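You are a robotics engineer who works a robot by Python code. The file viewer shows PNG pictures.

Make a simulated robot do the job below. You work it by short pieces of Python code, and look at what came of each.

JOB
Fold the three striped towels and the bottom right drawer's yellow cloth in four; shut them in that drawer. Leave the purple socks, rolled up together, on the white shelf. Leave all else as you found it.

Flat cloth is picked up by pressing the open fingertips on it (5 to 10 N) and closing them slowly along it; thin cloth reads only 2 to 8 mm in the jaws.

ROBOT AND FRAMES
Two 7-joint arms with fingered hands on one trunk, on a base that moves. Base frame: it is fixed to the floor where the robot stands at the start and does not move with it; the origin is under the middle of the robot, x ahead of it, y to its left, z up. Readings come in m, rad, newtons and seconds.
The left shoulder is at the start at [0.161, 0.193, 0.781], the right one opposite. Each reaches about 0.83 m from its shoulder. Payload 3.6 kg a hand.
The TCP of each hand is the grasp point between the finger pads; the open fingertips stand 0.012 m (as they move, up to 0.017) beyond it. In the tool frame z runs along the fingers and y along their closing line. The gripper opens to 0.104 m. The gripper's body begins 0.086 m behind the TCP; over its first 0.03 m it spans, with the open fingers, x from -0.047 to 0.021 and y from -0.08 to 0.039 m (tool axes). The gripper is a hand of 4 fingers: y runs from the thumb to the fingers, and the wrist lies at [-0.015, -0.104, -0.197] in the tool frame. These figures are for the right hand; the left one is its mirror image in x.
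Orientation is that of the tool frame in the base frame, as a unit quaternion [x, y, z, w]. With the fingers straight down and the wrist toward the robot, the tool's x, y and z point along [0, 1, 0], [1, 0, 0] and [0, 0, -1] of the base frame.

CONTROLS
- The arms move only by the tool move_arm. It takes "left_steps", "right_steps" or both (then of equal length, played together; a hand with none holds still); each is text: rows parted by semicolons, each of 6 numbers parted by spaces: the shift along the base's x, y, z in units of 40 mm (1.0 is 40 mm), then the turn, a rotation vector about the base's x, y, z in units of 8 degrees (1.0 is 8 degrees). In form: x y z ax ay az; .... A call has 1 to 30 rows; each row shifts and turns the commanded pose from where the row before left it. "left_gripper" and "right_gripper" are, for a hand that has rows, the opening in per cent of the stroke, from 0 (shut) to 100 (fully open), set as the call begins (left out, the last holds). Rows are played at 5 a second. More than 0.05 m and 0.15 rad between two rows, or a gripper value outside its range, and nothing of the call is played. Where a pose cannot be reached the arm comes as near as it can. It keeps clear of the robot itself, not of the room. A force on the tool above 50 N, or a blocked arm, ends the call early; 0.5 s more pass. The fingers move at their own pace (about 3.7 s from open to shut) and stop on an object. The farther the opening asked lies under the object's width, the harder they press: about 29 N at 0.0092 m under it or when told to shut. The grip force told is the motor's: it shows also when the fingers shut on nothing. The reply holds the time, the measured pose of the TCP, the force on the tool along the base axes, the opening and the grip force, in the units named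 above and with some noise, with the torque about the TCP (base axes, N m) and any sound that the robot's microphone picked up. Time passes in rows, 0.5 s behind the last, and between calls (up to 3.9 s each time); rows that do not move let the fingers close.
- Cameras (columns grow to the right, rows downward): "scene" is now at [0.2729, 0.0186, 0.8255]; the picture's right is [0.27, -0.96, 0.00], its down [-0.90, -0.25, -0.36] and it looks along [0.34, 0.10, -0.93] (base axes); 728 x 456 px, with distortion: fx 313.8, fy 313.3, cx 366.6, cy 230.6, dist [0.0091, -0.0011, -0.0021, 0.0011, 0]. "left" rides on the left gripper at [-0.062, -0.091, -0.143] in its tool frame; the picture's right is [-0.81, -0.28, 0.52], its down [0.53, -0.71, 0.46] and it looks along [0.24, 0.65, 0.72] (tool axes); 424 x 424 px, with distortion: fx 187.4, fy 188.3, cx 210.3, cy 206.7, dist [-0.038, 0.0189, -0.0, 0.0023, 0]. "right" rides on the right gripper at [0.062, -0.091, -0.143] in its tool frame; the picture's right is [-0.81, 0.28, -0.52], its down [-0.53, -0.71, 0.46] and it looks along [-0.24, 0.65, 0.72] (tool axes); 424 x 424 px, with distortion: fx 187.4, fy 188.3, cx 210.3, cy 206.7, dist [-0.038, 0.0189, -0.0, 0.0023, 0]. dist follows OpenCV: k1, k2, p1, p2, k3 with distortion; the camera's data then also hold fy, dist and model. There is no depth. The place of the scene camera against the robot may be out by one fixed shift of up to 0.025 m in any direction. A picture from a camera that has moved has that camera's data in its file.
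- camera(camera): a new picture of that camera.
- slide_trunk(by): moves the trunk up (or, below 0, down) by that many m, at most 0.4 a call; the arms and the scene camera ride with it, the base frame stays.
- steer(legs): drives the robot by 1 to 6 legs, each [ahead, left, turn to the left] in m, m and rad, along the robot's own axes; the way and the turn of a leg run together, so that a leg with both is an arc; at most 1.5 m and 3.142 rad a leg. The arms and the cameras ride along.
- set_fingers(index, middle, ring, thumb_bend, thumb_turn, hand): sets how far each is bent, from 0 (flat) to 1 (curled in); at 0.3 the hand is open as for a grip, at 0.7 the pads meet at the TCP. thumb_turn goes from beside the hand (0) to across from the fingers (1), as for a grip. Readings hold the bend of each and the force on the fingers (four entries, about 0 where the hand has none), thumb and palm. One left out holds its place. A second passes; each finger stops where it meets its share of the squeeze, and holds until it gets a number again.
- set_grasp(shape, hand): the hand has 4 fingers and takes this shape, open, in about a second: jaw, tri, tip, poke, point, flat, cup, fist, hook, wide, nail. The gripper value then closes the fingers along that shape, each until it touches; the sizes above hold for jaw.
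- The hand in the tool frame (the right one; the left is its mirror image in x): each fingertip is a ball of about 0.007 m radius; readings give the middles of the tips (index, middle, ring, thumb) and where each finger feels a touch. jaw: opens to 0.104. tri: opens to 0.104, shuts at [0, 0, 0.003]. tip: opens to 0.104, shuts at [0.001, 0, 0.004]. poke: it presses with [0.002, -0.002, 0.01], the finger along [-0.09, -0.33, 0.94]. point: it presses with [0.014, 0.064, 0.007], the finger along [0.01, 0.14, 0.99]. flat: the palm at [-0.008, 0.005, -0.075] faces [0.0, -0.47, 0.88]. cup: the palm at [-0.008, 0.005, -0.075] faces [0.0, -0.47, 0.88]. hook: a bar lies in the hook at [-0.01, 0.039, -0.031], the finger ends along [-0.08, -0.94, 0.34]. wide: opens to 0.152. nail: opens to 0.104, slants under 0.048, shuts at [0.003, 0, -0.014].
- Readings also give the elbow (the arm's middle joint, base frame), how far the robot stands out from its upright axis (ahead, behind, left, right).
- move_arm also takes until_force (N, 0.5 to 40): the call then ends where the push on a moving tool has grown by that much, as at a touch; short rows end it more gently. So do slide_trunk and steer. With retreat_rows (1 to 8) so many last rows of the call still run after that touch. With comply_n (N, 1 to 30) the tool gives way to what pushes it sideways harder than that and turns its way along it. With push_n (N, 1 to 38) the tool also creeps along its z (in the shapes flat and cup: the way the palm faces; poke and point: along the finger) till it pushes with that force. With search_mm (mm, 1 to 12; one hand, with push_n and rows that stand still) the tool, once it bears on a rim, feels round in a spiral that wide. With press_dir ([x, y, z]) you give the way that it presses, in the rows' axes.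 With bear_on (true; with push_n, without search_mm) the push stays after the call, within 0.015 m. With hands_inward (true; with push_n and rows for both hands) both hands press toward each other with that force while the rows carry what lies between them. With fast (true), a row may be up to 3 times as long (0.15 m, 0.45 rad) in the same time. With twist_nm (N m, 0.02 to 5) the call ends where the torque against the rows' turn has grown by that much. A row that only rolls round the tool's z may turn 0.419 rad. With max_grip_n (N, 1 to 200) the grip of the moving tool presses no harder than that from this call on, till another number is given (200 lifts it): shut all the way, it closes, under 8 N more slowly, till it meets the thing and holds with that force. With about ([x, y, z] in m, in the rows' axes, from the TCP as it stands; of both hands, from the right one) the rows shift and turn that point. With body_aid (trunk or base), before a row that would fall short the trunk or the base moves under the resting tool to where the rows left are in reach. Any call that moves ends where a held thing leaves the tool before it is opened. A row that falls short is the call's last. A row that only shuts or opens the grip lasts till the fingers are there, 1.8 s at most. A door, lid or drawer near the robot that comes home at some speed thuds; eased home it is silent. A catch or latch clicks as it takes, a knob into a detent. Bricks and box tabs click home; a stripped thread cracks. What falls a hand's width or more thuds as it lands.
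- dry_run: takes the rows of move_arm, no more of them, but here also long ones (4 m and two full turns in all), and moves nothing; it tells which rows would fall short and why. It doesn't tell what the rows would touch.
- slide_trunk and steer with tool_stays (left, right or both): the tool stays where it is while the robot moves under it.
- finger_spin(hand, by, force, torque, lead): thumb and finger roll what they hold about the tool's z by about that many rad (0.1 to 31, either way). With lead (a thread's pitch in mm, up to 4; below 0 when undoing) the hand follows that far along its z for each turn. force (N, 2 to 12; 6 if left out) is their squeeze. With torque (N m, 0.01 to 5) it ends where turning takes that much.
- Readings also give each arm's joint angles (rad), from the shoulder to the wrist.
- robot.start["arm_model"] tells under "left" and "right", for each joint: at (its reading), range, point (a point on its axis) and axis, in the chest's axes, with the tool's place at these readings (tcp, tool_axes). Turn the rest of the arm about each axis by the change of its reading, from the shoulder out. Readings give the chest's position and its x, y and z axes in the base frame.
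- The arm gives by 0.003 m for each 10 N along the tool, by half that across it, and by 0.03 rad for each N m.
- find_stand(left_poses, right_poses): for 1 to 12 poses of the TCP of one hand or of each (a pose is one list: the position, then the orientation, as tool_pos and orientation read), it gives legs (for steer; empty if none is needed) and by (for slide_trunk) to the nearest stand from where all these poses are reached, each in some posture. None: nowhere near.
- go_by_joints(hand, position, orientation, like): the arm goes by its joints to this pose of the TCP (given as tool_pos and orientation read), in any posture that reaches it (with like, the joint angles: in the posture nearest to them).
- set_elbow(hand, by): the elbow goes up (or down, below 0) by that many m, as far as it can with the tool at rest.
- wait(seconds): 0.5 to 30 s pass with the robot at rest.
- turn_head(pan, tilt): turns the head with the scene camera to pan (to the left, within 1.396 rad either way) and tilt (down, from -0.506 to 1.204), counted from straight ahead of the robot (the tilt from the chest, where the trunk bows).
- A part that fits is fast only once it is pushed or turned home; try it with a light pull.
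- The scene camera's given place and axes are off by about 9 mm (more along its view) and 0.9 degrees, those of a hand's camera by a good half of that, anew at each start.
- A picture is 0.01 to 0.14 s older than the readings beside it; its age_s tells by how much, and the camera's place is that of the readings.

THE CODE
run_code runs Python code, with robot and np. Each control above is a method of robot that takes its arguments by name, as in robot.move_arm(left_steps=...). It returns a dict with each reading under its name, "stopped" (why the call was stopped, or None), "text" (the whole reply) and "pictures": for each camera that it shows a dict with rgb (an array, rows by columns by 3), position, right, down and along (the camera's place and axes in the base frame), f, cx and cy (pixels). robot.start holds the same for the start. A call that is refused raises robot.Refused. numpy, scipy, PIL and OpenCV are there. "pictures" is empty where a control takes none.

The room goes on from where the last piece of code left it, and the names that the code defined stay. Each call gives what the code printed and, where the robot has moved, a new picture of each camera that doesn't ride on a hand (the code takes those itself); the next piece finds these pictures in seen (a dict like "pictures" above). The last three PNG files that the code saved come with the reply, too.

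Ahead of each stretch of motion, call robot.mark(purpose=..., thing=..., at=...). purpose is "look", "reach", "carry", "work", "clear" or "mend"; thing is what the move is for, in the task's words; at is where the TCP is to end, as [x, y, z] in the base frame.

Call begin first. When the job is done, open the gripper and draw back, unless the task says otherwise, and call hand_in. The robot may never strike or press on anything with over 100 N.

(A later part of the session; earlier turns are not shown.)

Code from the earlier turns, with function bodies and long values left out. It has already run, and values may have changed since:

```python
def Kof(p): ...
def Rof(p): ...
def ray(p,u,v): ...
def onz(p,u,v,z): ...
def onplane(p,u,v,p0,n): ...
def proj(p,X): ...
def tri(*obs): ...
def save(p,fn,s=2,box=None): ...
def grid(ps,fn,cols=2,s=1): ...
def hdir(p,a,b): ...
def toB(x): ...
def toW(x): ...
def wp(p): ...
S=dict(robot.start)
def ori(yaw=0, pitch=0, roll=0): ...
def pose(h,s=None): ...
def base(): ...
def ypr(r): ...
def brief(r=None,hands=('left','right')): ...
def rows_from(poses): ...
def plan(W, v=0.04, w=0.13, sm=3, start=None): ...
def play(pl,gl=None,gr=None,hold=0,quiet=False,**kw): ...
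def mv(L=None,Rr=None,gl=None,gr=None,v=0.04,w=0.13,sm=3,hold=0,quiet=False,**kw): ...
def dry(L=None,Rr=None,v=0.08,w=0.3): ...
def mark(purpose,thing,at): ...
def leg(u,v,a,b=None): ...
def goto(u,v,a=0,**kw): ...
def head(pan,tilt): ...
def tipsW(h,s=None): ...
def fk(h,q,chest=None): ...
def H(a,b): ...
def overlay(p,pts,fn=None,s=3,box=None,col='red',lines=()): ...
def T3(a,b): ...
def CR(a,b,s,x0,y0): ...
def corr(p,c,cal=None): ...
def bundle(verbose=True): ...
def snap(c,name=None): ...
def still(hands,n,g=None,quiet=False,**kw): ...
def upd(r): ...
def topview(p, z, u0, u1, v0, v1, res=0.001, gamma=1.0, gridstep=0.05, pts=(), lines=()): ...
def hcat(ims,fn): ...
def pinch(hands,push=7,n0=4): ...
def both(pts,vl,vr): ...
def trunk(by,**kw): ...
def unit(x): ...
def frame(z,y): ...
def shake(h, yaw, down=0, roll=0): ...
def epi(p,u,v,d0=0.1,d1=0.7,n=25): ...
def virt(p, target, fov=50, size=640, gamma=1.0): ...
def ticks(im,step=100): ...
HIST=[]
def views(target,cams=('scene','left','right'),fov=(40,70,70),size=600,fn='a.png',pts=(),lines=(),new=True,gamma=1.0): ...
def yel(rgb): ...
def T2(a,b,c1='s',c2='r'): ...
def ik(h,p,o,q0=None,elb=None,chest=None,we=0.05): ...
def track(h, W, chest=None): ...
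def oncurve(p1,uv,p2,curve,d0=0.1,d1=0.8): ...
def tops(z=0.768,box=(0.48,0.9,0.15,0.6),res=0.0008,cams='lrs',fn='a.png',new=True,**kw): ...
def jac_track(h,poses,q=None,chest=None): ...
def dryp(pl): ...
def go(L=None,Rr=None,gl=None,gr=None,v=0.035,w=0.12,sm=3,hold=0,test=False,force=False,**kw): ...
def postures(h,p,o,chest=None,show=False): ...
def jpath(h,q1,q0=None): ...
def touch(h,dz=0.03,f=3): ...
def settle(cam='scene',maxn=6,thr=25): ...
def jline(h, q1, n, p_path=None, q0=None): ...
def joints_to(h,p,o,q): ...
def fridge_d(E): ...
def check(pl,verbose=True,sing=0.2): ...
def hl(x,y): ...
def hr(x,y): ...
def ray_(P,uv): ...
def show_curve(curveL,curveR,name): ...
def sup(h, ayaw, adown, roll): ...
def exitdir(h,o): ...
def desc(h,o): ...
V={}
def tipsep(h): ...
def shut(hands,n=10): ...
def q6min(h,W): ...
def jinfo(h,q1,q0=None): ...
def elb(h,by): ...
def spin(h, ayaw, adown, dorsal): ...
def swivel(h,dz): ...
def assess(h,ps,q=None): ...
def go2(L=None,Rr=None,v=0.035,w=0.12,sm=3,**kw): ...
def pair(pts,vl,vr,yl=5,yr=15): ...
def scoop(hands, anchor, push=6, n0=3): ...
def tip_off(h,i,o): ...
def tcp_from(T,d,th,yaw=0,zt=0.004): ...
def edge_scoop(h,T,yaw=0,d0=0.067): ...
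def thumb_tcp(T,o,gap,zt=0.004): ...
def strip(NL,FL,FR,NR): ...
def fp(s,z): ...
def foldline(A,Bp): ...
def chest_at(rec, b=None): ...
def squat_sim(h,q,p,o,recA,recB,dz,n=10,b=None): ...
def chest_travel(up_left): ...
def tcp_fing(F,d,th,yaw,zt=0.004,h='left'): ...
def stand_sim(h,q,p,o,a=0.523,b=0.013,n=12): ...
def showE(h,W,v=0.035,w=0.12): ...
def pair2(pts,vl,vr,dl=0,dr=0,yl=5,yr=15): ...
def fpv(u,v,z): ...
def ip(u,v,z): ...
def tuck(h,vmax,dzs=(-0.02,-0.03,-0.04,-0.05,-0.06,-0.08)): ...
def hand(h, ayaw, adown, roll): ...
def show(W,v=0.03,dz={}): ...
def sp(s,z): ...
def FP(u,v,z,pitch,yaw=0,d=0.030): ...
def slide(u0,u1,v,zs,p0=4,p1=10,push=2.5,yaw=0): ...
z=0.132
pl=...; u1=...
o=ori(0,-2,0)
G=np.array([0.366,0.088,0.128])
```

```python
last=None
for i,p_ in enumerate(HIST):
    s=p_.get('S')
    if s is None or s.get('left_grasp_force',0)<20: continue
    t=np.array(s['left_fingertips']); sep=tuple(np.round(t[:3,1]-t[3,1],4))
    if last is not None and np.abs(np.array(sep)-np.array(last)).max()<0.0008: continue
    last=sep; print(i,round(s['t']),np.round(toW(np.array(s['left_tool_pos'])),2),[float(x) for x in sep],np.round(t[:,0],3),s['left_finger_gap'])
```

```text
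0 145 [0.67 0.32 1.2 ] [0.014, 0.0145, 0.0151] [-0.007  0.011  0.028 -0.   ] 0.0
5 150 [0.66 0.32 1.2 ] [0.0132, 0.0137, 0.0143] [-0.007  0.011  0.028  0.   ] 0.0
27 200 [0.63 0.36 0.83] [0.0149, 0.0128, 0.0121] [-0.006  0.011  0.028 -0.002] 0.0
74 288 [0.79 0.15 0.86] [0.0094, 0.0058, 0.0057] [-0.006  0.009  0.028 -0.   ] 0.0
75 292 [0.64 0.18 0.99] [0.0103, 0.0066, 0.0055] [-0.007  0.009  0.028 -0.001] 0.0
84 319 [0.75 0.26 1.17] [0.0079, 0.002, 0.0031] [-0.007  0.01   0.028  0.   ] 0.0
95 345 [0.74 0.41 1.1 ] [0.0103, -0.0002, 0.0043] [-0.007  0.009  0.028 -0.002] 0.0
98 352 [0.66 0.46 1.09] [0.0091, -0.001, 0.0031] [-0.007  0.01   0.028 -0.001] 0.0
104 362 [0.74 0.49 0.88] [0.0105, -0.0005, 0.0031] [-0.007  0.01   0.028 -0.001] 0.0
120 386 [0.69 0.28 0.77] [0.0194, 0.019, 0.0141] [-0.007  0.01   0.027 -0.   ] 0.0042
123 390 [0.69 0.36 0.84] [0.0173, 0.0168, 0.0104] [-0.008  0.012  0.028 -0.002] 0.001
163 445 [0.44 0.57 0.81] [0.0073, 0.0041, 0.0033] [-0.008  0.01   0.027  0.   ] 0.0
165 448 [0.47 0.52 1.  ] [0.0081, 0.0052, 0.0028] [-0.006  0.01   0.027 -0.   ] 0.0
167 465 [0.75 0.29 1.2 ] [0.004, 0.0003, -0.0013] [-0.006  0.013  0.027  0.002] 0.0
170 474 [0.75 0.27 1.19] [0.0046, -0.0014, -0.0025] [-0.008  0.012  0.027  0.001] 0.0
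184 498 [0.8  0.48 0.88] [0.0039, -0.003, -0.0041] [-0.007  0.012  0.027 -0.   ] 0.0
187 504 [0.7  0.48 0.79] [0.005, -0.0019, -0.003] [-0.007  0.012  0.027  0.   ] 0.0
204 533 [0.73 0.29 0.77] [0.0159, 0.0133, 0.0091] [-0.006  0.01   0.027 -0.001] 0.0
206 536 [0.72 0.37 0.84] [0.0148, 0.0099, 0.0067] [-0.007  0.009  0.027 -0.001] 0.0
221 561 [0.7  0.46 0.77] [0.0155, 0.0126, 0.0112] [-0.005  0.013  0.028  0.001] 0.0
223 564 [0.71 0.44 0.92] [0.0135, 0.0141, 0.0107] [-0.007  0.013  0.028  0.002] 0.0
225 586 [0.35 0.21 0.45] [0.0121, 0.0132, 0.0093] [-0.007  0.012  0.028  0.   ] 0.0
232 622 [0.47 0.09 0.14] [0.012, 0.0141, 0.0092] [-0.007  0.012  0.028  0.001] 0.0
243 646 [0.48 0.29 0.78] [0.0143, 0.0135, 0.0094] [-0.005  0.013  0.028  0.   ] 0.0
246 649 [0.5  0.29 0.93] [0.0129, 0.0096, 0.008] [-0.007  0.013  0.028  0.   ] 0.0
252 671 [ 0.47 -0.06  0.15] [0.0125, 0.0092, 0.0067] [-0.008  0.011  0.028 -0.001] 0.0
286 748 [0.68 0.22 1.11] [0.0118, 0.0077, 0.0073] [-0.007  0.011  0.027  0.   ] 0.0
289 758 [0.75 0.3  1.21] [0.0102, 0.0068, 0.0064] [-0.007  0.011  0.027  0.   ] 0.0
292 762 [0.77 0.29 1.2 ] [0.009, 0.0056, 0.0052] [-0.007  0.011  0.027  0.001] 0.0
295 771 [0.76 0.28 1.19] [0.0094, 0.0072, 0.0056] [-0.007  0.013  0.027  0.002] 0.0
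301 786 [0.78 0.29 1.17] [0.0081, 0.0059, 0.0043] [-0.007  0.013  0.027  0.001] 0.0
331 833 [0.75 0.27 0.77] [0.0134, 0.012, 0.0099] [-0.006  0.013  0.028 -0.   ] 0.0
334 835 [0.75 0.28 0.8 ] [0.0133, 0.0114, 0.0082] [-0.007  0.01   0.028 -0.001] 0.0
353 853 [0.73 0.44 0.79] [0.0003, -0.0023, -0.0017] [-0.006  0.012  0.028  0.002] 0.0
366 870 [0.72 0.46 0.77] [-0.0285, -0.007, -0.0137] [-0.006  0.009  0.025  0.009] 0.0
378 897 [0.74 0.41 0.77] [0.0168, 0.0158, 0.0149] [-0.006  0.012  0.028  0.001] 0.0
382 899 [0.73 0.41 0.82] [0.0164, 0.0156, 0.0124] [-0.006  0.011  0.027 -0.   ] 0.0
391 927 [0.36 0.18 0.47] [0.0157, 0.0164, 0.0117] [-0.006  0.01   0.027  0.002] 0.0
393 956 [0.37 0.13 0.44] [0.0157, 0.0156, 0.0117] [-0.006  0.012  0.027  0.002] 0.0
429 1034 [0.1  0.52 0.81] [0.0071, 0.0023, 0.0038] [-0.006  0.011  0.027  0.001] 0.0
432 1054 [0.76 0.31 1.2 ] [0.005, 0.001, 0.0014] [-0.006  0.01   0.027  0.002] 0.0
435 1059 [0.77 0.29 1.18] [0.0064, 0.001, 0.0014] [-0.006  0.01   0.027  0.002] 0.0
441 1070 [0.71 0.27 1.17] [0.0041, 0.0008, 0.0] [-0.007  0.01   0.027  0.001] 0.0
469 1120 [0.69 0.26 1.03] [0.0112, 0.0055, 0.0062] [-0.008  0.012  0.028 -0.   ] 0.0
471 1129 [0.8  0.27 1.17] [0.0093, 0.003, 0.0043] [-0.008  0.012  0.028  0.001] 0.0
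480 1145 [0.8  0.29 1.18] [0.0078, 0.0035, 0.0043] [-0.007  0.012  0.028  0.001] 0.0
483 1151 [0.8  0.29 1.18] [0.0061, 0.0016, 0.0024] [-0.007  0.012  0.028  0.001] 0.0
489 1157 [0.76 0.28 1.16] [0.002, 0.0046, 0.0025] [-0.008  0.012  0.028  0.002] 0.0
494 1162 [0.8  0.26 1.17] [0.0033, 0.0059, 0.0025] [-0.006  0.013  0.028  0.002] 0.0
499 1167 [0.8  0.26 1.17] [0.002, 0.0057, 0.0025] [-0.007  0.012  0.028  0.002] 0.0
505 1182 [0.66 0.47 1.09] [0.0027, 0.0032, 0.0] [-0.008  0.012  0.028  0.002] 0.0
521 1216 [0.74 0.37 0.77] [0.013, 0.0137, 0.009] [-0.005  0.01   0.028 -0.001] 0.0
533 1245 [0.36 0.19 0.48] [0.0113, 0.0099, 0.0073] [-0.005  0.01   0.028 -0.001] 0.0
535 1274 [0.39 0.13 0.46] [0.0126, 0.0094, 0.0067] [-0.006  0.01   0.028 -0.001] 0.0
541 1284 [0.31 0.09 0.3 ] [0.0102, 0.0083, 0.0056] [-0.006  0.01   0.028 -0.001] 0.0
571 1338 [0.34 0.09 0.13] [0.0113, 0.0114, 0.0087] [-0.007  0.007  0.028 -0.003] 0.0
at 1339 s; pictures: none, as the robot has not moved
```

```python
mark('mend','blue striped towel: take it out to refold',(0.39,0.12,0.50))
for zt,pt in [(0.52,5),(0.50,3),(0.47,0)]:
    Lw=[((0.335,0.088,0.22),ori(0,-5,0)),((0.345,0.09,0.33),ori(0,-3,0)),((0.395,0.12,zt),ori(0,pt,0))]
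    if go(L=Lw,test=True): break
go(L=Lw,v=[0.014,0.022,0.025],hold=2)
print(tipsep('left'))
views(pose('left')[0]-[0,0,0.1],cams=('scene','left','right'),fov=(45,80,55),size=620,gamma=0.8)
```

```text
l q [ 2.11  0.86 -1.59  2.5   0.59 -1.65  1.62] |q6|>0.89 m j4 0.01 elb [0.29 0.42 0.71] vmax 0.42 zmin 0.49 ['REACH']
DRY: left hand would fall short: row 12, 13, 14 (row 12: joint 4 at its end (1 is at the shoulder); short by 0.023 m and 0.017 rad; the last pose is in reach with the trunk moved by 0.05 m; with body_aid the robot looks for a place from which the rows are in reach)
test True False
  l q [ 1.43  0.75 -0.95  2.5   0.34 -1.82  1.18] |q6|>0.89 m j4 0.01 elb [0.22 0.39 0.58] vmax 0.39 zmin 0.49 
DRY: left hand would fall short: row 12, 13 (row 12: joint 4 at its end (1 is at the shoulder); short by 0.012 m and 0.0 rad; the last pose is in reach with the trunk moved by 0.05 m; with body_aid the robot looks for a place from which the rows are in reach)
test True False
  l q [ 1.16  0.64 -0.74  2.47  0.21 -1.79  0.97] |q6|>0.89 m j4 0.04 elb [0.18 0.37 0.54] vmax 0.37 zmin 0.49 
test True True
  l q [ 1.16  0.64 -0.74  2.47  0.21 -1.79  0.97] |q6|>0.87 m j4 0.04 elb [0.18 0.37 0.54] vmax 0.37 zmin 0.49 
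t 1343.1 stopped None base [-0.0925  0.0052 -0.004 ] chest [0.0588 0.0063 0.794 ] trunk [-0.01, 0.526]
  left [0.3939 0.1197 0.4674] ypr [ 0.  -0.6 -0. ] F [ 0.3  0.3 -0.8] gap 0.0 grip 28.6 ff [0.1, 0.0, 0.1, 0.0, 0.0, 0.0] elb [0.18 0.37 0.54]
[0.0126 0.0114 0.0087]
at 1344 s; pictures: scene, a.png
```

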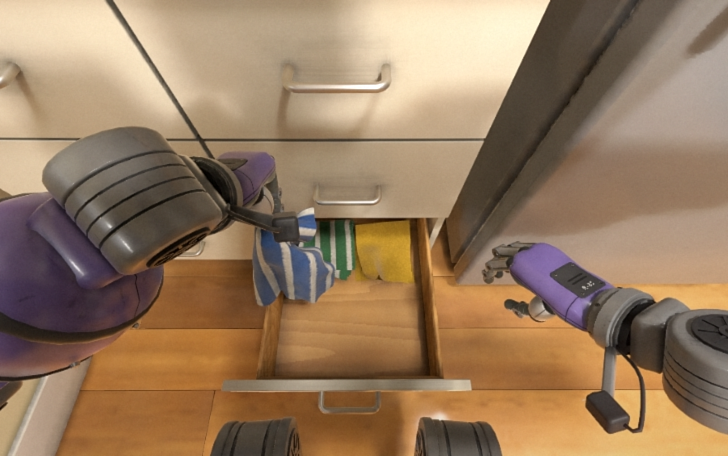

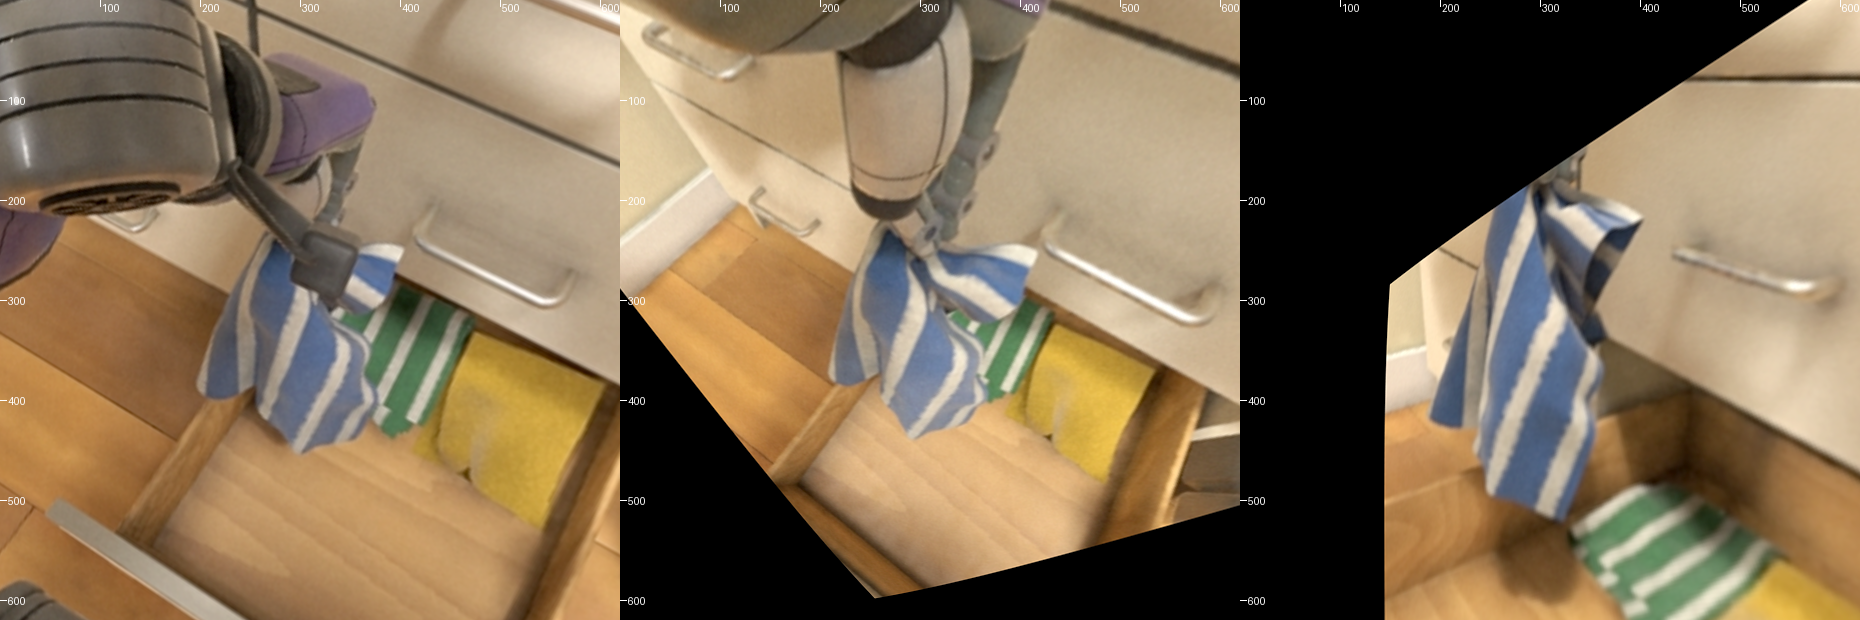

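```python
go(L=[((0.40,0.30,0.465),ori(18,2,0))],Rr=[((0.335,-0.17,0.39),ori(20,8,0))],v=0.025,gr=8)
r=upd(robot.steer(legs=[[-0.10,0,0]])); brief()
elb('right',-0.2)
for vv,yy,pp in [(-0.015,0,0),(-0.015,-5,-8),(-0.02,0,-6)]:
    W=[((0.16,vv-0.03,0.37),ori(yy+5,pp,0)),((0.135,vv,0.287),ori(yy,pp,0)),((0.23,vv,0.28),ori(yy,2,0)),((0.33,vv,0.275),ori(0,18,0)),((0.436,0.0,0.27),ori(0,32,0)),((0.465,0.0,0.27),ori(0,32,0))]
    print(vv,yy,pp,go(Rr=W,test=True))
```

```text
l q [ 0.68  1.15 -0.19  2.44  0.41 -1.41  1.19] |q6|>1.41 m j4 0.01 elb [0.08 0.48 0.64] vmax 0.48 zmin 0.54 
  r q [ 1.96  1.26 -2.14  2.46 -0.25 -0.95  1.59] |q6|>0.66 m j4 0.06 elb [ 0.17 -0.48  0.71] fr 0.18 
t 1347.8 stopped None base [-0.0925  0.0052 -0.004 ] chest [0.0587 0.0063 0.7943] trunk [-0.01, 0.526]
  left [0.3995 0.2993 0.4645] ypr [18.1  2.3  0.2] F [ 0.4  0.5 -0.5] gap 0.0 grip 28.9 ff [0.0, 0.0, 0.0, 0.0, 0.0, 0.1] elb [0.08 0.48 0.64]
  right [ 0.3348 -0.17    0.3905] ypr [20.1  8.1 -0.2] F [-0.7 -1.4  0.4] gap 0.0073 grip 0.1 ff [0.0, 0.0, 0.0, 0.0, 0.0, 0.0] elb [ 0.17 -0.48  0.71]
t 1349.3 stopped None base [-0.1862  0.009  -0.007 ] chest [-0.0416  0.0067  0.7943] trunk [-0.01, 0.526]
  left [0.2994 0.2996 0.4649] ypr [18.1  2.5  0.2] F [ 0.5  0.3 -0.6] gap 0.0 grip 28.5 ff [0.0, 0.0, 0.0, 0.0, 0.0, 0.0] elb [-0.02  0.48  0.64]
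  right [ 0.2346 -0.1697  0.3905] ypr [20.1  8.1 -0.2] F [-0.8 -1.8  0.4] gap 0.0073 grip 0.2 ff [0.0, 0.1, 0.1, 0.1, 0.0, 0.1] elb [ 0.06 -0.48  0.71]
>> right hand out of reach, approached as far as the arm can: row 1
right elbow [-0.127 -0.385  0.558] [0.298, 0.71, -0.157, 2.457, 0.262, -0.949, 0.333] None
  r q [ 0.91 -0.17 -0.36  1.21 -1.3  -0.4   1.29] |q6|>0.40 m j4 0.01 elb [ 0.02 -0.12  0.48] fr 0.27 
test True True
-0.015 0 0 True
  r q [ 0.95 -0.08 -0.5   1.21 -1.22 -0.5   1.36] |q6|>0.50 m j4 0.01 elb [ 0.03 -0.15  0.47] fr 0.27 
test True True
-0.015 -5 -8 True
  r q [ 0.93 -0.11 -0.44  1.21 -1.25 -0.46  1.33] |q6|>0.46 m j4 0.01 elb [ 0.03 -0.14  0.47] fr 0.27 
test True True
-0.02 0 -6 True
at 1353 s; pictures: scene
```

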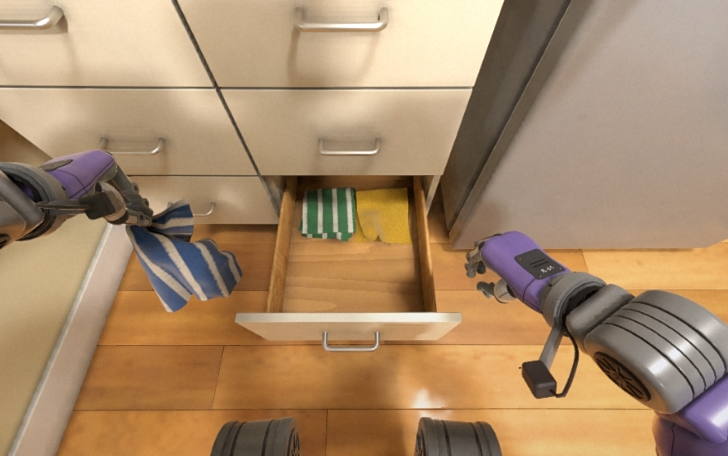

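```python
mark('work','shut the bottom right drawer',(0.454,0.0,0.27))
vv=-0.015
go(Rr=[((0.16,vv-0.03,0.37),ori(5,0,0)),((0.135,vv,0.287),ori(0,0,0))],v=[0.028,0.02])
r=go(Rr=[((0.23,vv,0.280),ori(0,2,0)),((0.33,vv+0.005,0.275),ori(0,18,0)),((0.436,0.0,0.27),ori(0,32,0))],v=0.02,until_force=28)
if not r['stopped']:
    r=go(Rr=[((0.472,0.0,0.27),None)],v=0.002,sm=1,until_force=10)
print(S['text'][-300:])
views([0.48,0.03,0.3],cams=('scene','right'),fov=(40,80),size=560)
```

```text
r q [ 0.16  0.08 -0.64  2.14 -0.72 -1.01  0.69] |q6|>0.99 m j4 0.00 elb [-0.21 -0.19  0.52] fr 0.28 
DRY: right hand would fall short: row 11, 12 (row 11: the arm would meet the robot's body; short by 0.006 m and 0.0 rad; the last pose is in reach with the trunk moved by 0.25 m; with body_aid the robot looks for a place from which the rows are in reach)
Traceback (most recent call last):
  File "code429", line 3, in <module>
    go(Rr=[((0.16,vv-0.03,0.37),ori(5,0,0)),((0.135,vv,0.287),ori(0,0,0))],v=[0.028,0.02])
    ~~^^^^^^^^^^^^^^^^^^^^^^^^^^^^^^^^^^^^^^^^^^^^^^^^^^^^^^^^^^^^^^^^^^^^^^^^^^^^^^^^^^^^
  File "code64", line 44, in go
    if not (a and b) and not force: raise RuntimeError('not played')
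                                    ^^^^^^^^^^^^^^^^^^^^^^^^^^^^^^^^
RuntimeError: not played
at 1353 s; pictures: scene
```

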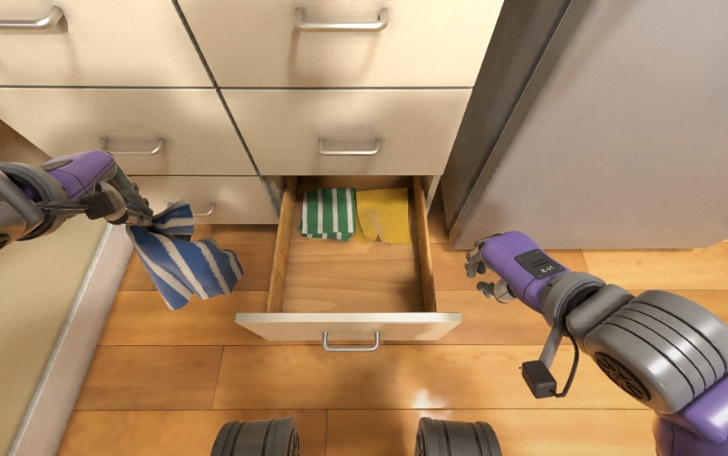

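```python
for u0,yy,pp in [(0.14,0,-6),(0.143,-4,-10),(0.146,0,-8)]:
    W1=[((0.16,vv-0.03,0.37),ori(5,pp,0)),((u0,vv,0.287),ori(yy,pp,0))]
    if go(Rr=W1,v=[0.028,0.02],test=True): break
go(Rr=W1,v=[0.028,0.02])
r=go(Rr=[((0.23,vv,0.280),ori(0,0,0)),((0.33,vv+0.005,0.275),ori(0,18,0)),((0.436,0.0,0.27),ori(0,32,0))],v=0.02,until_force=28)
if not r['stopped']:
    r=go(Rr=[((0.472,0.0,0.27),None)],v=0.002,sm=1,until_force=10)
print([l for l in S['text'].split('\n') if 'sound' in l or 'leant' in l])
views([0.48,0.03,0.3],cams=('scene','right'),fov=(40,80),size=560)
```

```text
r q [ 0.27  0.12 -0.67  2.16 -0.58 -1.2   0.67] |q6|>1.00 m j4 0.00 elb [-0.17 -0.2   0.5 ] fr 0.28 
test True True
  r q [ 0.27  0.12 -0.67  2.16 -0.58 -1.2   0.67] |q6|>1.00 m j4 0.00 elb [-0.17 -0.2   0.5 ] fr 0.28 
t 1360.3 stopped None base [-0.1866  0.009  -0.007 ] chest [-0.0419  0.0068  0.794 ] trunk [-0.01, 0.526]
  right [ 0.1403 -0.0149  0.2878] ypr [ 0.  -6.  -0.2] F [-0.6 -1.6 -0.9] gap 0.0073 grip 0.1 ff [0.1, 0.0, 0.0, 0.0, 0.0, 0.0] elb [ 0.07 -0.32  0.51]
  r q [ 1.44  0.29 -1.59  1.32 -0.67 -1.14  1.91] |q6|>1.14 m j4 0.37 elb [ 0.15 -0.25  0.53] fr 0.26 
t 1372.7 stopped None base [-0.1866  0.009  -0.007 ] chest [-0.0422  0.0066  0.7944] trunk [-0.01, 0.526]
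  right [ 0.4303 -0.0015  0.2685] ypr [-0.5 32.5 -0. ] F [-13.5  -5.4   1.2] gap 0.0078 grip 0.1 ff [0.1, 12.4, 0.0, 0.1, 0.0, 0.1] elb [ 0.14 -0.25  0.52]
  r q [ 1.49  0.23 -1.57  1.17 -0.66 -1.05  1.94] |q6|>1.05 m j2 0.63 elb [ 0.16 -0.23  0.53] fr 0.25 
>> heard: thud
t 1376.7 stopped stopped in row 18 (right hand): the force on the tool changed by as much as was asked; the commanded pose now lies on the row's line, as far along as the tool got base [-0.1865  0.0091 -0.007 ] chest [-0.0419  0.0068  0.7944] trunk [-0.011, 0.526]
  right [ 0.4555 -0.0005  0.2675] ypr [-0.3 32.4  0.2] F [-11.1  -3.2  -1.2] gap 0.0081 grip 0.1 ff [0.0, 10.3, 0.0, 0.0, 0.0, 0.1] elb [ 0.15 -0.24  0.53]
[]
at 1377 s; pictures: scene, a.png
```

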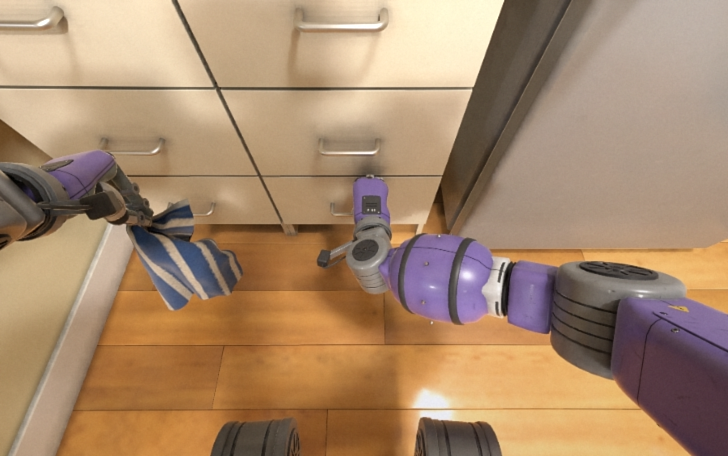

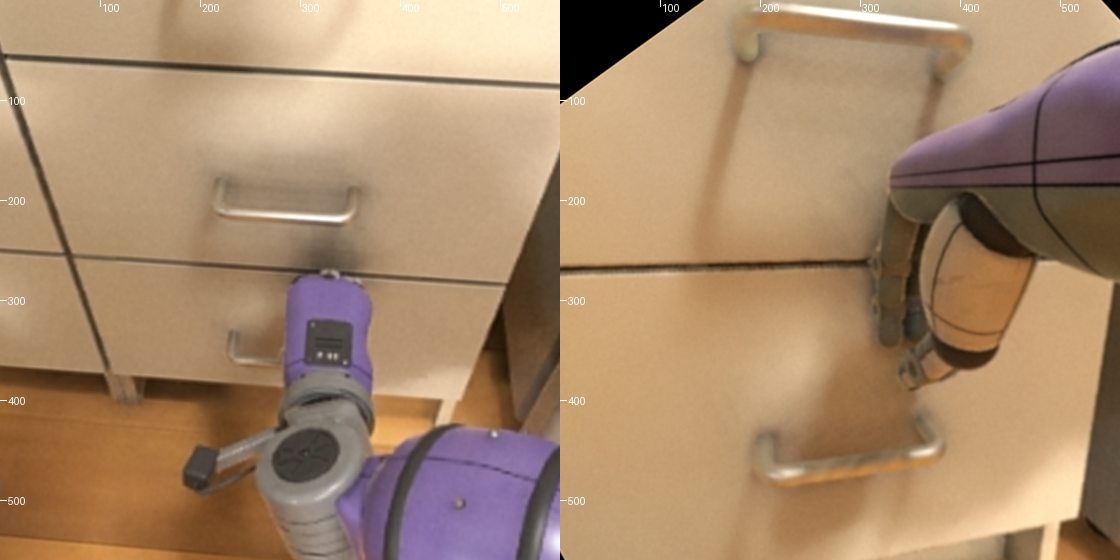

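```python
mark('carry','blue striped towel: to the counter',(0.745,0.305,1.22))
go(L=[((0.32,0.22,0.47),ori(15,14)),((0.345,0.135,0.48),ori(8,26))],Rr=[((0.39,-0.02,0.285),None),((0.29,-0.11,0.42),ori(10,30))],gr=32)
print('leant' in S['text'])
if toW(np.array(S['left_elbow']))[1]>0.26: tuck('left',0.24,dzs=(-0.02,-0.03,-0.04,-0.05,-0.06,-0.08,-0.1,-0.13))
q=stand_sim('left',np.array(S['left_joint angles']),*pose('left'),a=0.523,b=0.02)
q=stand_sim('right',np.array(S['right_joint angles']),*pose('right'),a=0.523,b=0.02)
```

```text
l q [ 0.98  0.63 -0.81  2.43 -0.43 -1.5   1.08] |q6|>1.44 m j4 0.01 elb [0.03 0.37 0.52] vmax 0.48 zmin 0.52 
  r q [ 1.42  1.   -1.65  2.38 -0.68 -1.28  1.66] |q6|>1.10 m j4 0.13 elb [ 0.07 -0.43  0.62] fr 0.26 
t 1379.5 stopped None base [-0.1866  0.009  -0.007 ] chest [-0.042   0.0068  0.7942] trunk [-0.011, 0.526]
  left [0.3447 0.1345 0.4797] ypr [ 7.9 26.1 -0.1] F [ 1.1 -0.2 -0.5] gap 0.0 grip 28.7 ff [0.1, 0.0, 0.0, 0.1, 0.1, 0.1] elb [0.03 0.37 0.52]
  right [ 0.2935 -0.1085  0.4236] ypr [10.5 30.  -0.2] F [-0.9 -0.7  1.5] gap 0.0333 grip 0.2 ff [0.1, 0.0, 0.0, 0.1, 0.0, 0.1] elb [ 0.08 -0.43  0.62]
False
tuck -0.05 [-0.073  0.216  0.47 ]
left elbow [-0.05   0.263  0.473] [0.675, 0.246, -0.449, 2.428, -0.49, -1.274, 0.616] None
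left end q [ 0.46  0.25 -0.46  1.94 -0.31 -1.18  0.7 ] err 0.000 min|q6| 1.18 elbows [[-0.05, 0.26, 0.56], [-0.05, 0.26, 0.64], [-0.05, 0.26, 0.73], [-0.05, 0.26, 0.81], [-0.05, 0.27, 0.9], [-0.06, 0.27, 1.01]]
right end q [ 1.23  0.85 -1.8   1.98 -0.37 -1.01  1.8 ] err 0.000 min|q6| 1.01 elbows [[0.07, -0.43, 0.71], [0.06, -0.43, 0.8], [0.05, -0.43, 0.89], [0.04, -0.42, 0.98], [0.04, -0.42, 1.06], [0.02, -0.4, 1.17]]
at 1381 s; pictures: scene
```

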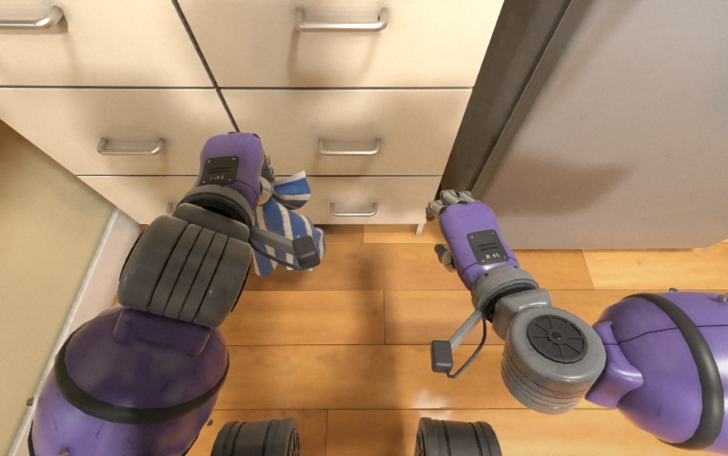

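```python
elb('right',-0.14)
r=trunk(0.15)
if toW(np.array(S['left_elbow']))[1]>0.295: tuck('left',0.26)
if toW(np.array(S['left_elbow']))[1]<0.30:
    r=trunk(0.36); print('leant' in S['text'])
    if not r['stopped']: head(0.15,0.85)
```

```text
>> right hand out of reach, approached as far as the arm can: row 1
right elbow [-0.15  -0.279  0.506] [0.326, 0.332, -0.293, 2.381, -0.257, -0.677, 0.414] None
t 1386.0 stopped None base [-0.1866  0.009  -0.007 ] chest [-0.0844  0.0069  0.941 ] trunk [-0.161, 0.376]
  left [0.3445 0.135  0.6288] ypr [ 7.9 25.9 -0.1] F [ 1.5 -0.  -0.3] gap 0.0 grip 29.3 ff [0.1, 0.1, 0.1, 0.0, 0.0, 0.0] elb [-0.08  0.16  0.62]
  right [ 0.2938 -0.1088  0.5726] ypr [10.5 29.9 -0.2] F [-1.2 -0.8  1.2] gap 0.0333 grip 0.1 ff [0.0, 0.1, 0.0, 0.0, 0.0, 0.0] elb [-0.16 -0.24  0.63]
[0.56, 0.3, 0.26, 0.31] [0.7395, 0.0991, -0.6658]
t 1391.0 stopped None base [-0.1867  0.009  -0.007 ] chest [-0.1925  0.0074  1.3027] trunk [-0.521, 0.016]
  left [0.3444 0.1346 0.9879] ypr [ 8.  25.8  0.1] F [ 1.3  0.2 -0.1] gap 0.0 grip 28.9 ff [0.0, 0.1, 0.1, 0.0, 0.1, 0.0] elb [-0.07  0.26  1.01]
  right [ 0.2933 -0.1084  0.9314] ypr [10.6 29.7 -0. ] F [-1.2 -1.1  1.1] gap 0.0333 grip 0.0 ff [0.1, 0.0, 0.0, 0.0, 0.1, 0.0] elb [-0.16 -0.24  0.99]
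[0.56, 0.26, 0.32, 0.3] [0.9736, 0.1304, -0.1871]
False
at 1392 s; pictures: scene
```

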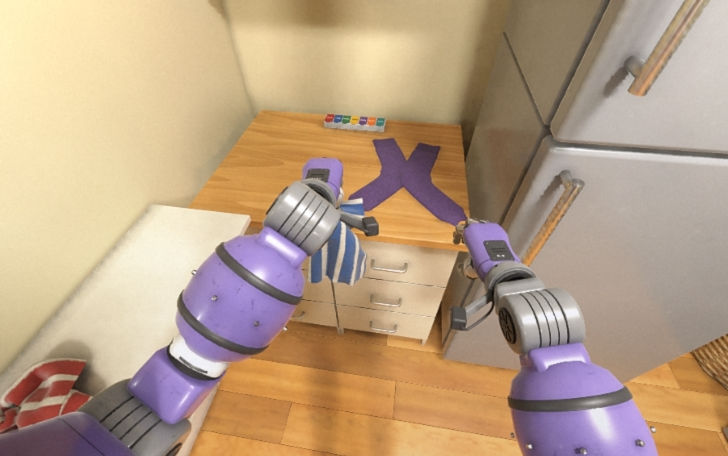

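```python
Lw=[((0.375,0.125,1.215),ori(-22,30))]; Rw=[((0.30,-0.04,0.985),shake('right',50,15,25))]
show({'left':Lw,'right':Rw})
go(L=Lw,Rr=Rw)
goto(0.184,0.165,0); print('leant' in S['text'])
settle(maxn=4,thr=200)
views((0.745,0.28,1.08),fov=(50,90,80),size=620,gamma=0.8)
```

```text
left {'vmax': 0.32, 'fr': 0.44, 'q6': 1.19, 'err': 0.0, 'q': [0.97, 0.43, -0.3, 1.98, 0.6, -1.36, 0.22], 'e': [0.05, 0.32, 1.12]}
right {'vmax': -0.22, 'fr': 0.29, 'q6': 0.04, 'err': 0.0, 'q': [0.08, 0.12, -0.26, 1.78, 0.64, -0.04, 0.51], 'e': [-0.18, -0.22, 0.99]}
dist 0.251 0.293
  l q [ 0.97  0.43 -0.3   1.98  0.6  -1.36  0.22] |q6|>1.19 m j4 0.45 elb [0.05 0.32 1.12] vmax 0.32 zmin 1.01 
  r q [ 0.08  0.12 -0.26  1.78  0.64 -0.04  0.51] |q6|>0.04 m j2 0.52 elb [-0.18 -0.22  0.99] fr 0.29 ['SING']
Traceback (most recent call last):
  File "code433", line 3, in <module>
    go(L=Lw,Rr=Rw)
    ~~^^^^^^^^^^^^
  File "code64", line 44, in go
    if not (a and b) and not force: raise RuntimeError('not played')
                                    ^^^^^^^^^^^^^^^^^^^^^^^^^^^^^^^^
RuntimeError: not played
at 1392 s; pictures: scene
```

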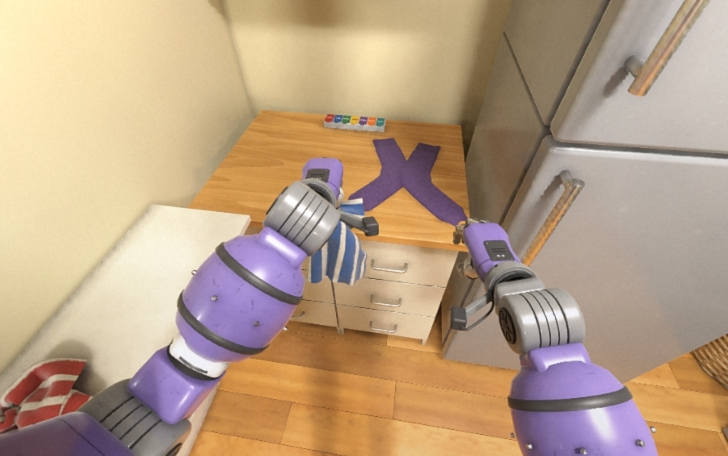

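```python
for Rw in ([((0.30,-0.06,0.96),hand('right',42,25,35)),((0.315,-0.015,0.985),shake('right',84,0,5))],
           [((0.30,-0.06,0.96),hand('right',45,25,30)),((0.315,-0.015,0.985),shake('right',88,-12,0))],
           [((0.30,-0.06,0.96),hand('right',45,25,30)),((0.315,0.0,0.975),shake('right',88,-12,0)),((0.33,0.10,1.0),shake('right',88,-45,0))]):
    show({'right':Rw})
```

```text
right {'vmax': -0.22, 'fr': 0.19, 'q6': 0.7, 'err': 0.0, 'q': [0.35, 0.12, -0.1, 1.39, 1.81, -0.75, -0.17], 'e': [-0.09, -0.22, 1.0]}
right {'vmax': -0.21, 'fr': 0.18, 'q6': 0.72, 'err': 0.0, 'q': [0.41, 0.1, -0.1, 1.2, 2.04, -0.88, -0.22], 'e': [-0.08, -0.21, 1.0]}
right {'vmax': -0.1, 'fr': 0.18, 'q6': 0.71, 'err': 0.01, 'q': [0.71, -0.3, 0.15, 0.4, 2.33, -1.25, -0.65], 'e': [0.0, -0.1, 1.05]}
at 1392 s; pictures: none, as the robot has not moved
```

```python
Lw=[((0.36,0.13,1.11),ori(-8,28)),((0.36,0.12,1.23),ori(-22,30))]; Rw=[((0.29,-0.075,0.955),hand('right',45,25,30)),((0.30,-0.035,0.98),shake('right',86,-10,0))]
go(L=Lw,Rr=Rw)
goto(0.184,0.165,0); print('leant' in S['text'])
settle(maxn=4,thr=200)
views((0.73,0.27,1.09),fov=(50,90,80),size=620,gamma=0.8)
```

```text
l q [ 0.99  0.42 -0.29  2.03  0.59 -1.43  0.25] |q6|>1.19 m j4 0.43 elb [0.06 0.32 1.12] vmax 0.32 zmin 1.01 
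  r q [ 0.34  0.16 -0.11  1.3   2.06 -0.83 -0.21] |q6|>0.69 m j4 0.53 elb [-0.1  -0.23  1.  ] fr 0.19 
t 1396.3 stopped None base [-0.1866  0.009  -0.007 ] chest [-0.1923  0.0075  1.3026] trunk [-0.521, 0.016]
  left [0.3596 0.1208 1.2306] ypr [-21.8  29.9  -0.2] F [ 0.8 -0.3 -0.8] gap 0.0 grip 28.7 ff [0.1, 0.0, 0.0, 0.0, 0.0, 0.1] elb [0.06 0.31 1.12]
  right [ 0.2999 -0.0347  0.98  ] ypr [ 176.7 -179.3   80. ] F [-2.3  5.1  0. ] gap 0.0333 grip 0.0 ff [0.0, 0.1, 0.1, 0.0, 0.1, 0.0] elb [-0.1  -0.24  1.  ]
t 1399.2 stopped None base [0.1809 0.1637 0.007 ] chest [0.177  0.1669 1.3026] trunk [-0.52, 0.016]
  left [0.7279 0.2859 1.2302] ypr [-21.1  30.   -0.2] F [ 0.9 -0.2 -0.7] gap 0.0 grip 28.9 ff [0.0, 0.1, 0.0, 0.1, 0.1, 0.0] elb [0.42 0.48 1.12]
  right [0.6697 0.1293 0.9801] ypr [ 177.4 -179.2   80.2] F [-2.5  5.4 -0.1] gap 0.0333 grip 0.1 ff [0.0, 0.1, 0.0, 0.0, 0.0, 0.0] elb [ 0.27 -0.08  1.  ]
False
moving px 4046
moving px 701
moving px 61
at 1403 s; pictures: scene, a.png
```

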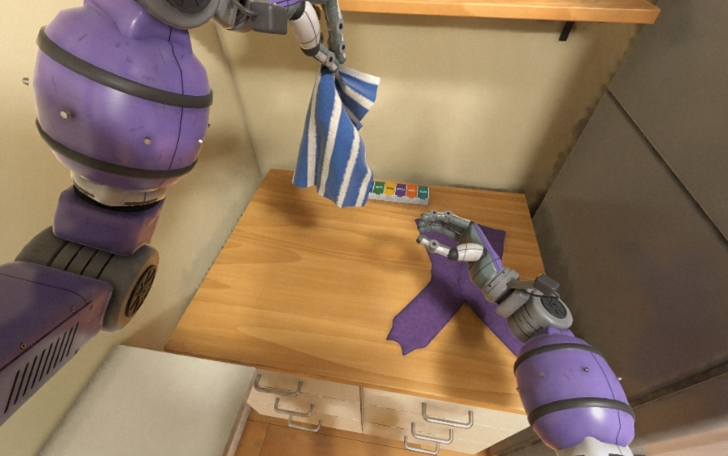

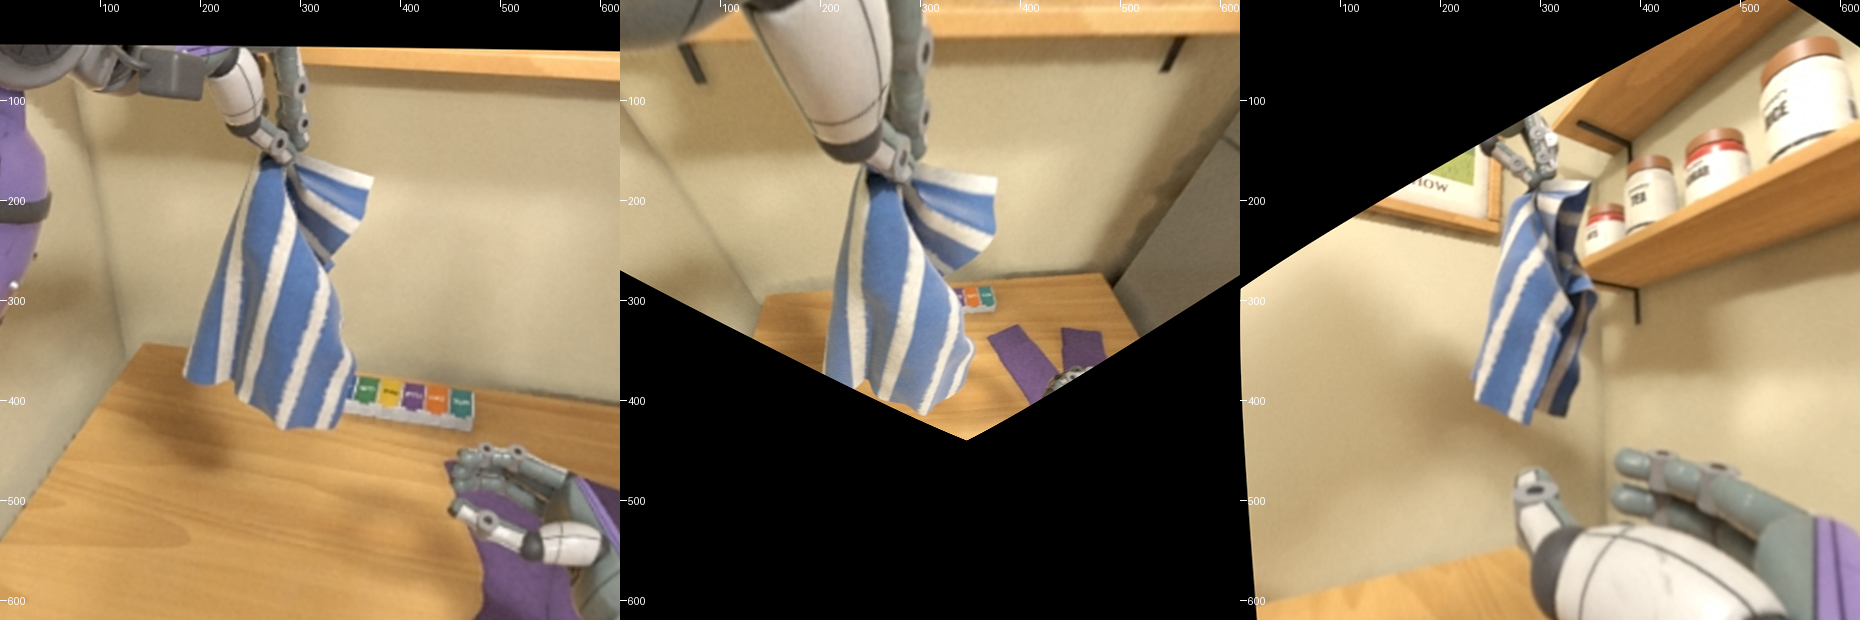

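```python
views((0.69,0.245,1.05),fov=(24,50,42),size=640,gamma=0.8)
```

```text
at 1403 s; pictures: a.png
```

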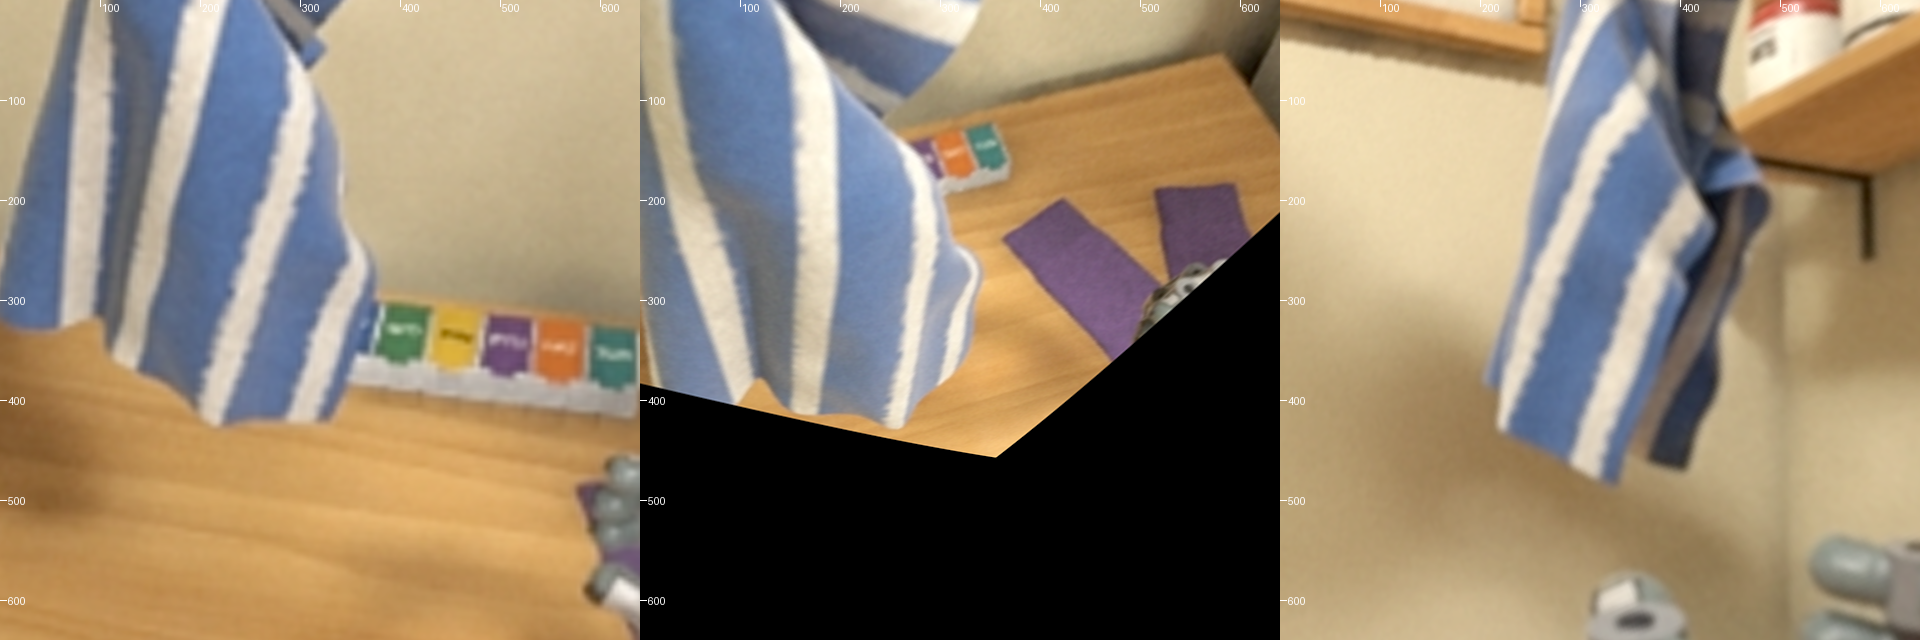

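```python
for n_,obs in [('corner',((V['s'],331,420),(V['r'],338,485))),('A end',((V['s'],300,420),(V['r'],302,472),(V['l'],304,378))),('B end',((V['s'],212,425),(V['r'],225,430),(V['l'],254,427))),
   ('C end',((V['s'],122,365),(V['l'],165,413))),('other corner',((V['r'],408,469),(V['s'],70,320)))]:
    X,e=tri(*obs); print(n_,np.round(X,3),e)
side=[(338,485),(355,420),(378,360),(398,300),(408,270),(432,230),(420,190)]
for px in [(348,380),(362,330),(375,290),(372,255)]: print(px,[(x.round(3).tolist(),d) for x,d in oncurve(V['s'],px,V['r'],side)])
hem=[(338,485),(290,465),(225,430),(205,385)]
for px in [(260,421),(170,385)]: print(px,[(x.round(3).tolist(),d) for x,d in oncurve(V['s'],px,V['r'],hem)])
```

```text
corner [0.696 0.242 0.994] [0.0009, 0.0009]
A end [0.688 0.253 0.999] [0.0022, 0.0014, 0.0009]
B end [0.668 0.282 1.012] [0.0015, 0.0006, 0.002]
C end [0.678 0.316 1.027] [0.0008, 0.0008]
other corner [0.78  0.364 0.977] [0.0177, 0.0177]
(348, 380) [([0.698, 0.236, 1.015], np.float64(0.7))]
(362, 330) [([0.705, 0.232, 1.034], np.float64(0.9))]
(375, 290) [([0.709, 0.228, 1.05], np.float64(0.8))]
(372, 255) [([0.715, 0.23, 1.061], np.float64(0.9))]
(260, 421) [([0.686, 0.267, 1.0], np.float64(0.4)), ([0.656, 0.26, 1.03], np.float64(10.3))]
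(170, 385) [([0.703, 0.306, 0.997], np.float64(0.8)), ([0.668, 0.295, 1.031], np.float64(10.2))]
at 1403 s; pictures: none, as the robot has not moved
```

```python
oR=shake('right',92,-38,0)
Lw=[((0.728,0.24,1.24),ori(-50,28))]; Rw=[((0.675,0.15,0.965),oR)]
show({'left':Lw,'right':Rw}); show({'right':Rw+[((0.672,0.228,1.035),oR)]})
mark('reach','blue striped towel, lowest corner',(0.672,0.228,1.035))
go(L=Lw,Rr=Rw,v=0.012,w=0.06)
print('leant' in S['text'])
settle(maxn=4,thr=150)
views((0.675,0.22,1.04),fov=(24,50,50),size=640,gamma=0.8)
```

```text
left {'vmax': 0.48, 'fr': 0.6, 'q6': 1.38, 'err': 0.0, 'q': [1.12, 0.38, -0.27, 1.74, 1.11, -1.39, -0.21], 'e': [0.45, 0.47, 1.15]}
right {'vmax': -0.01, 'fr': 0.18, 'q6': 0.84, 'err': 0.0, 'q': [0.71, -0.04, 0.02, 0.34, 2.41, -1.43, -0.56], 'e': [0.38, -0.01, 1.04]}
dist 0.294 0.301
right {'vmax': 0.03, 'fr': 0.18, 'q6': 0.85, 'err': 0.0, 'q': [0.47, -0.16, -0.08, 0.99, 2.32, -1.03, -0.36], 'e': [0.31, 0.03, 1.01]}
  l q [ 1.12  0.38 -0.27  1.74  1.1  -1.39 -0.21] |q6|>1.38 m j4 0.48 elb [0.45 0.47 1.15] vmax 0.48 zmin 1.12 
  r q [ 0.71 -0.04  0.02  0.33  2.41 -1.43 -0.56] |q6|>0.83 m j4 0.30 elb [ 0.38 -0.01  1.04] fr 0.18 
t 1405.8 stopped None base [0.1812 0.1638 0.007 ] chest [0.1769 0.1669 1.3026] trunk [-0.52, 0.016]
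  left [0.7277 0.2403 1.2398] ypr [-49.8  27.8   0. ] F [ 0.   0.1 -1.2] gap 0.0 grip 29.0 ff [0.1, 0.1, 0.0, 0.0, 0.0, 0.0] elb [0.45 0.47 1.15]
  right [0.6753 0.1504 0.9653] ypr [-178.3  179.7   51.8] F [-1.7  6.2 -2. ] gap 0.0333 grip 0.2 ff [0.0, 0.1, 0.0, 0.0, 0.1, 0.1] elb [ 0.38 -0.01  1.05]
False
moving px 71
at 1407 s; pictures: scene, a.png
```

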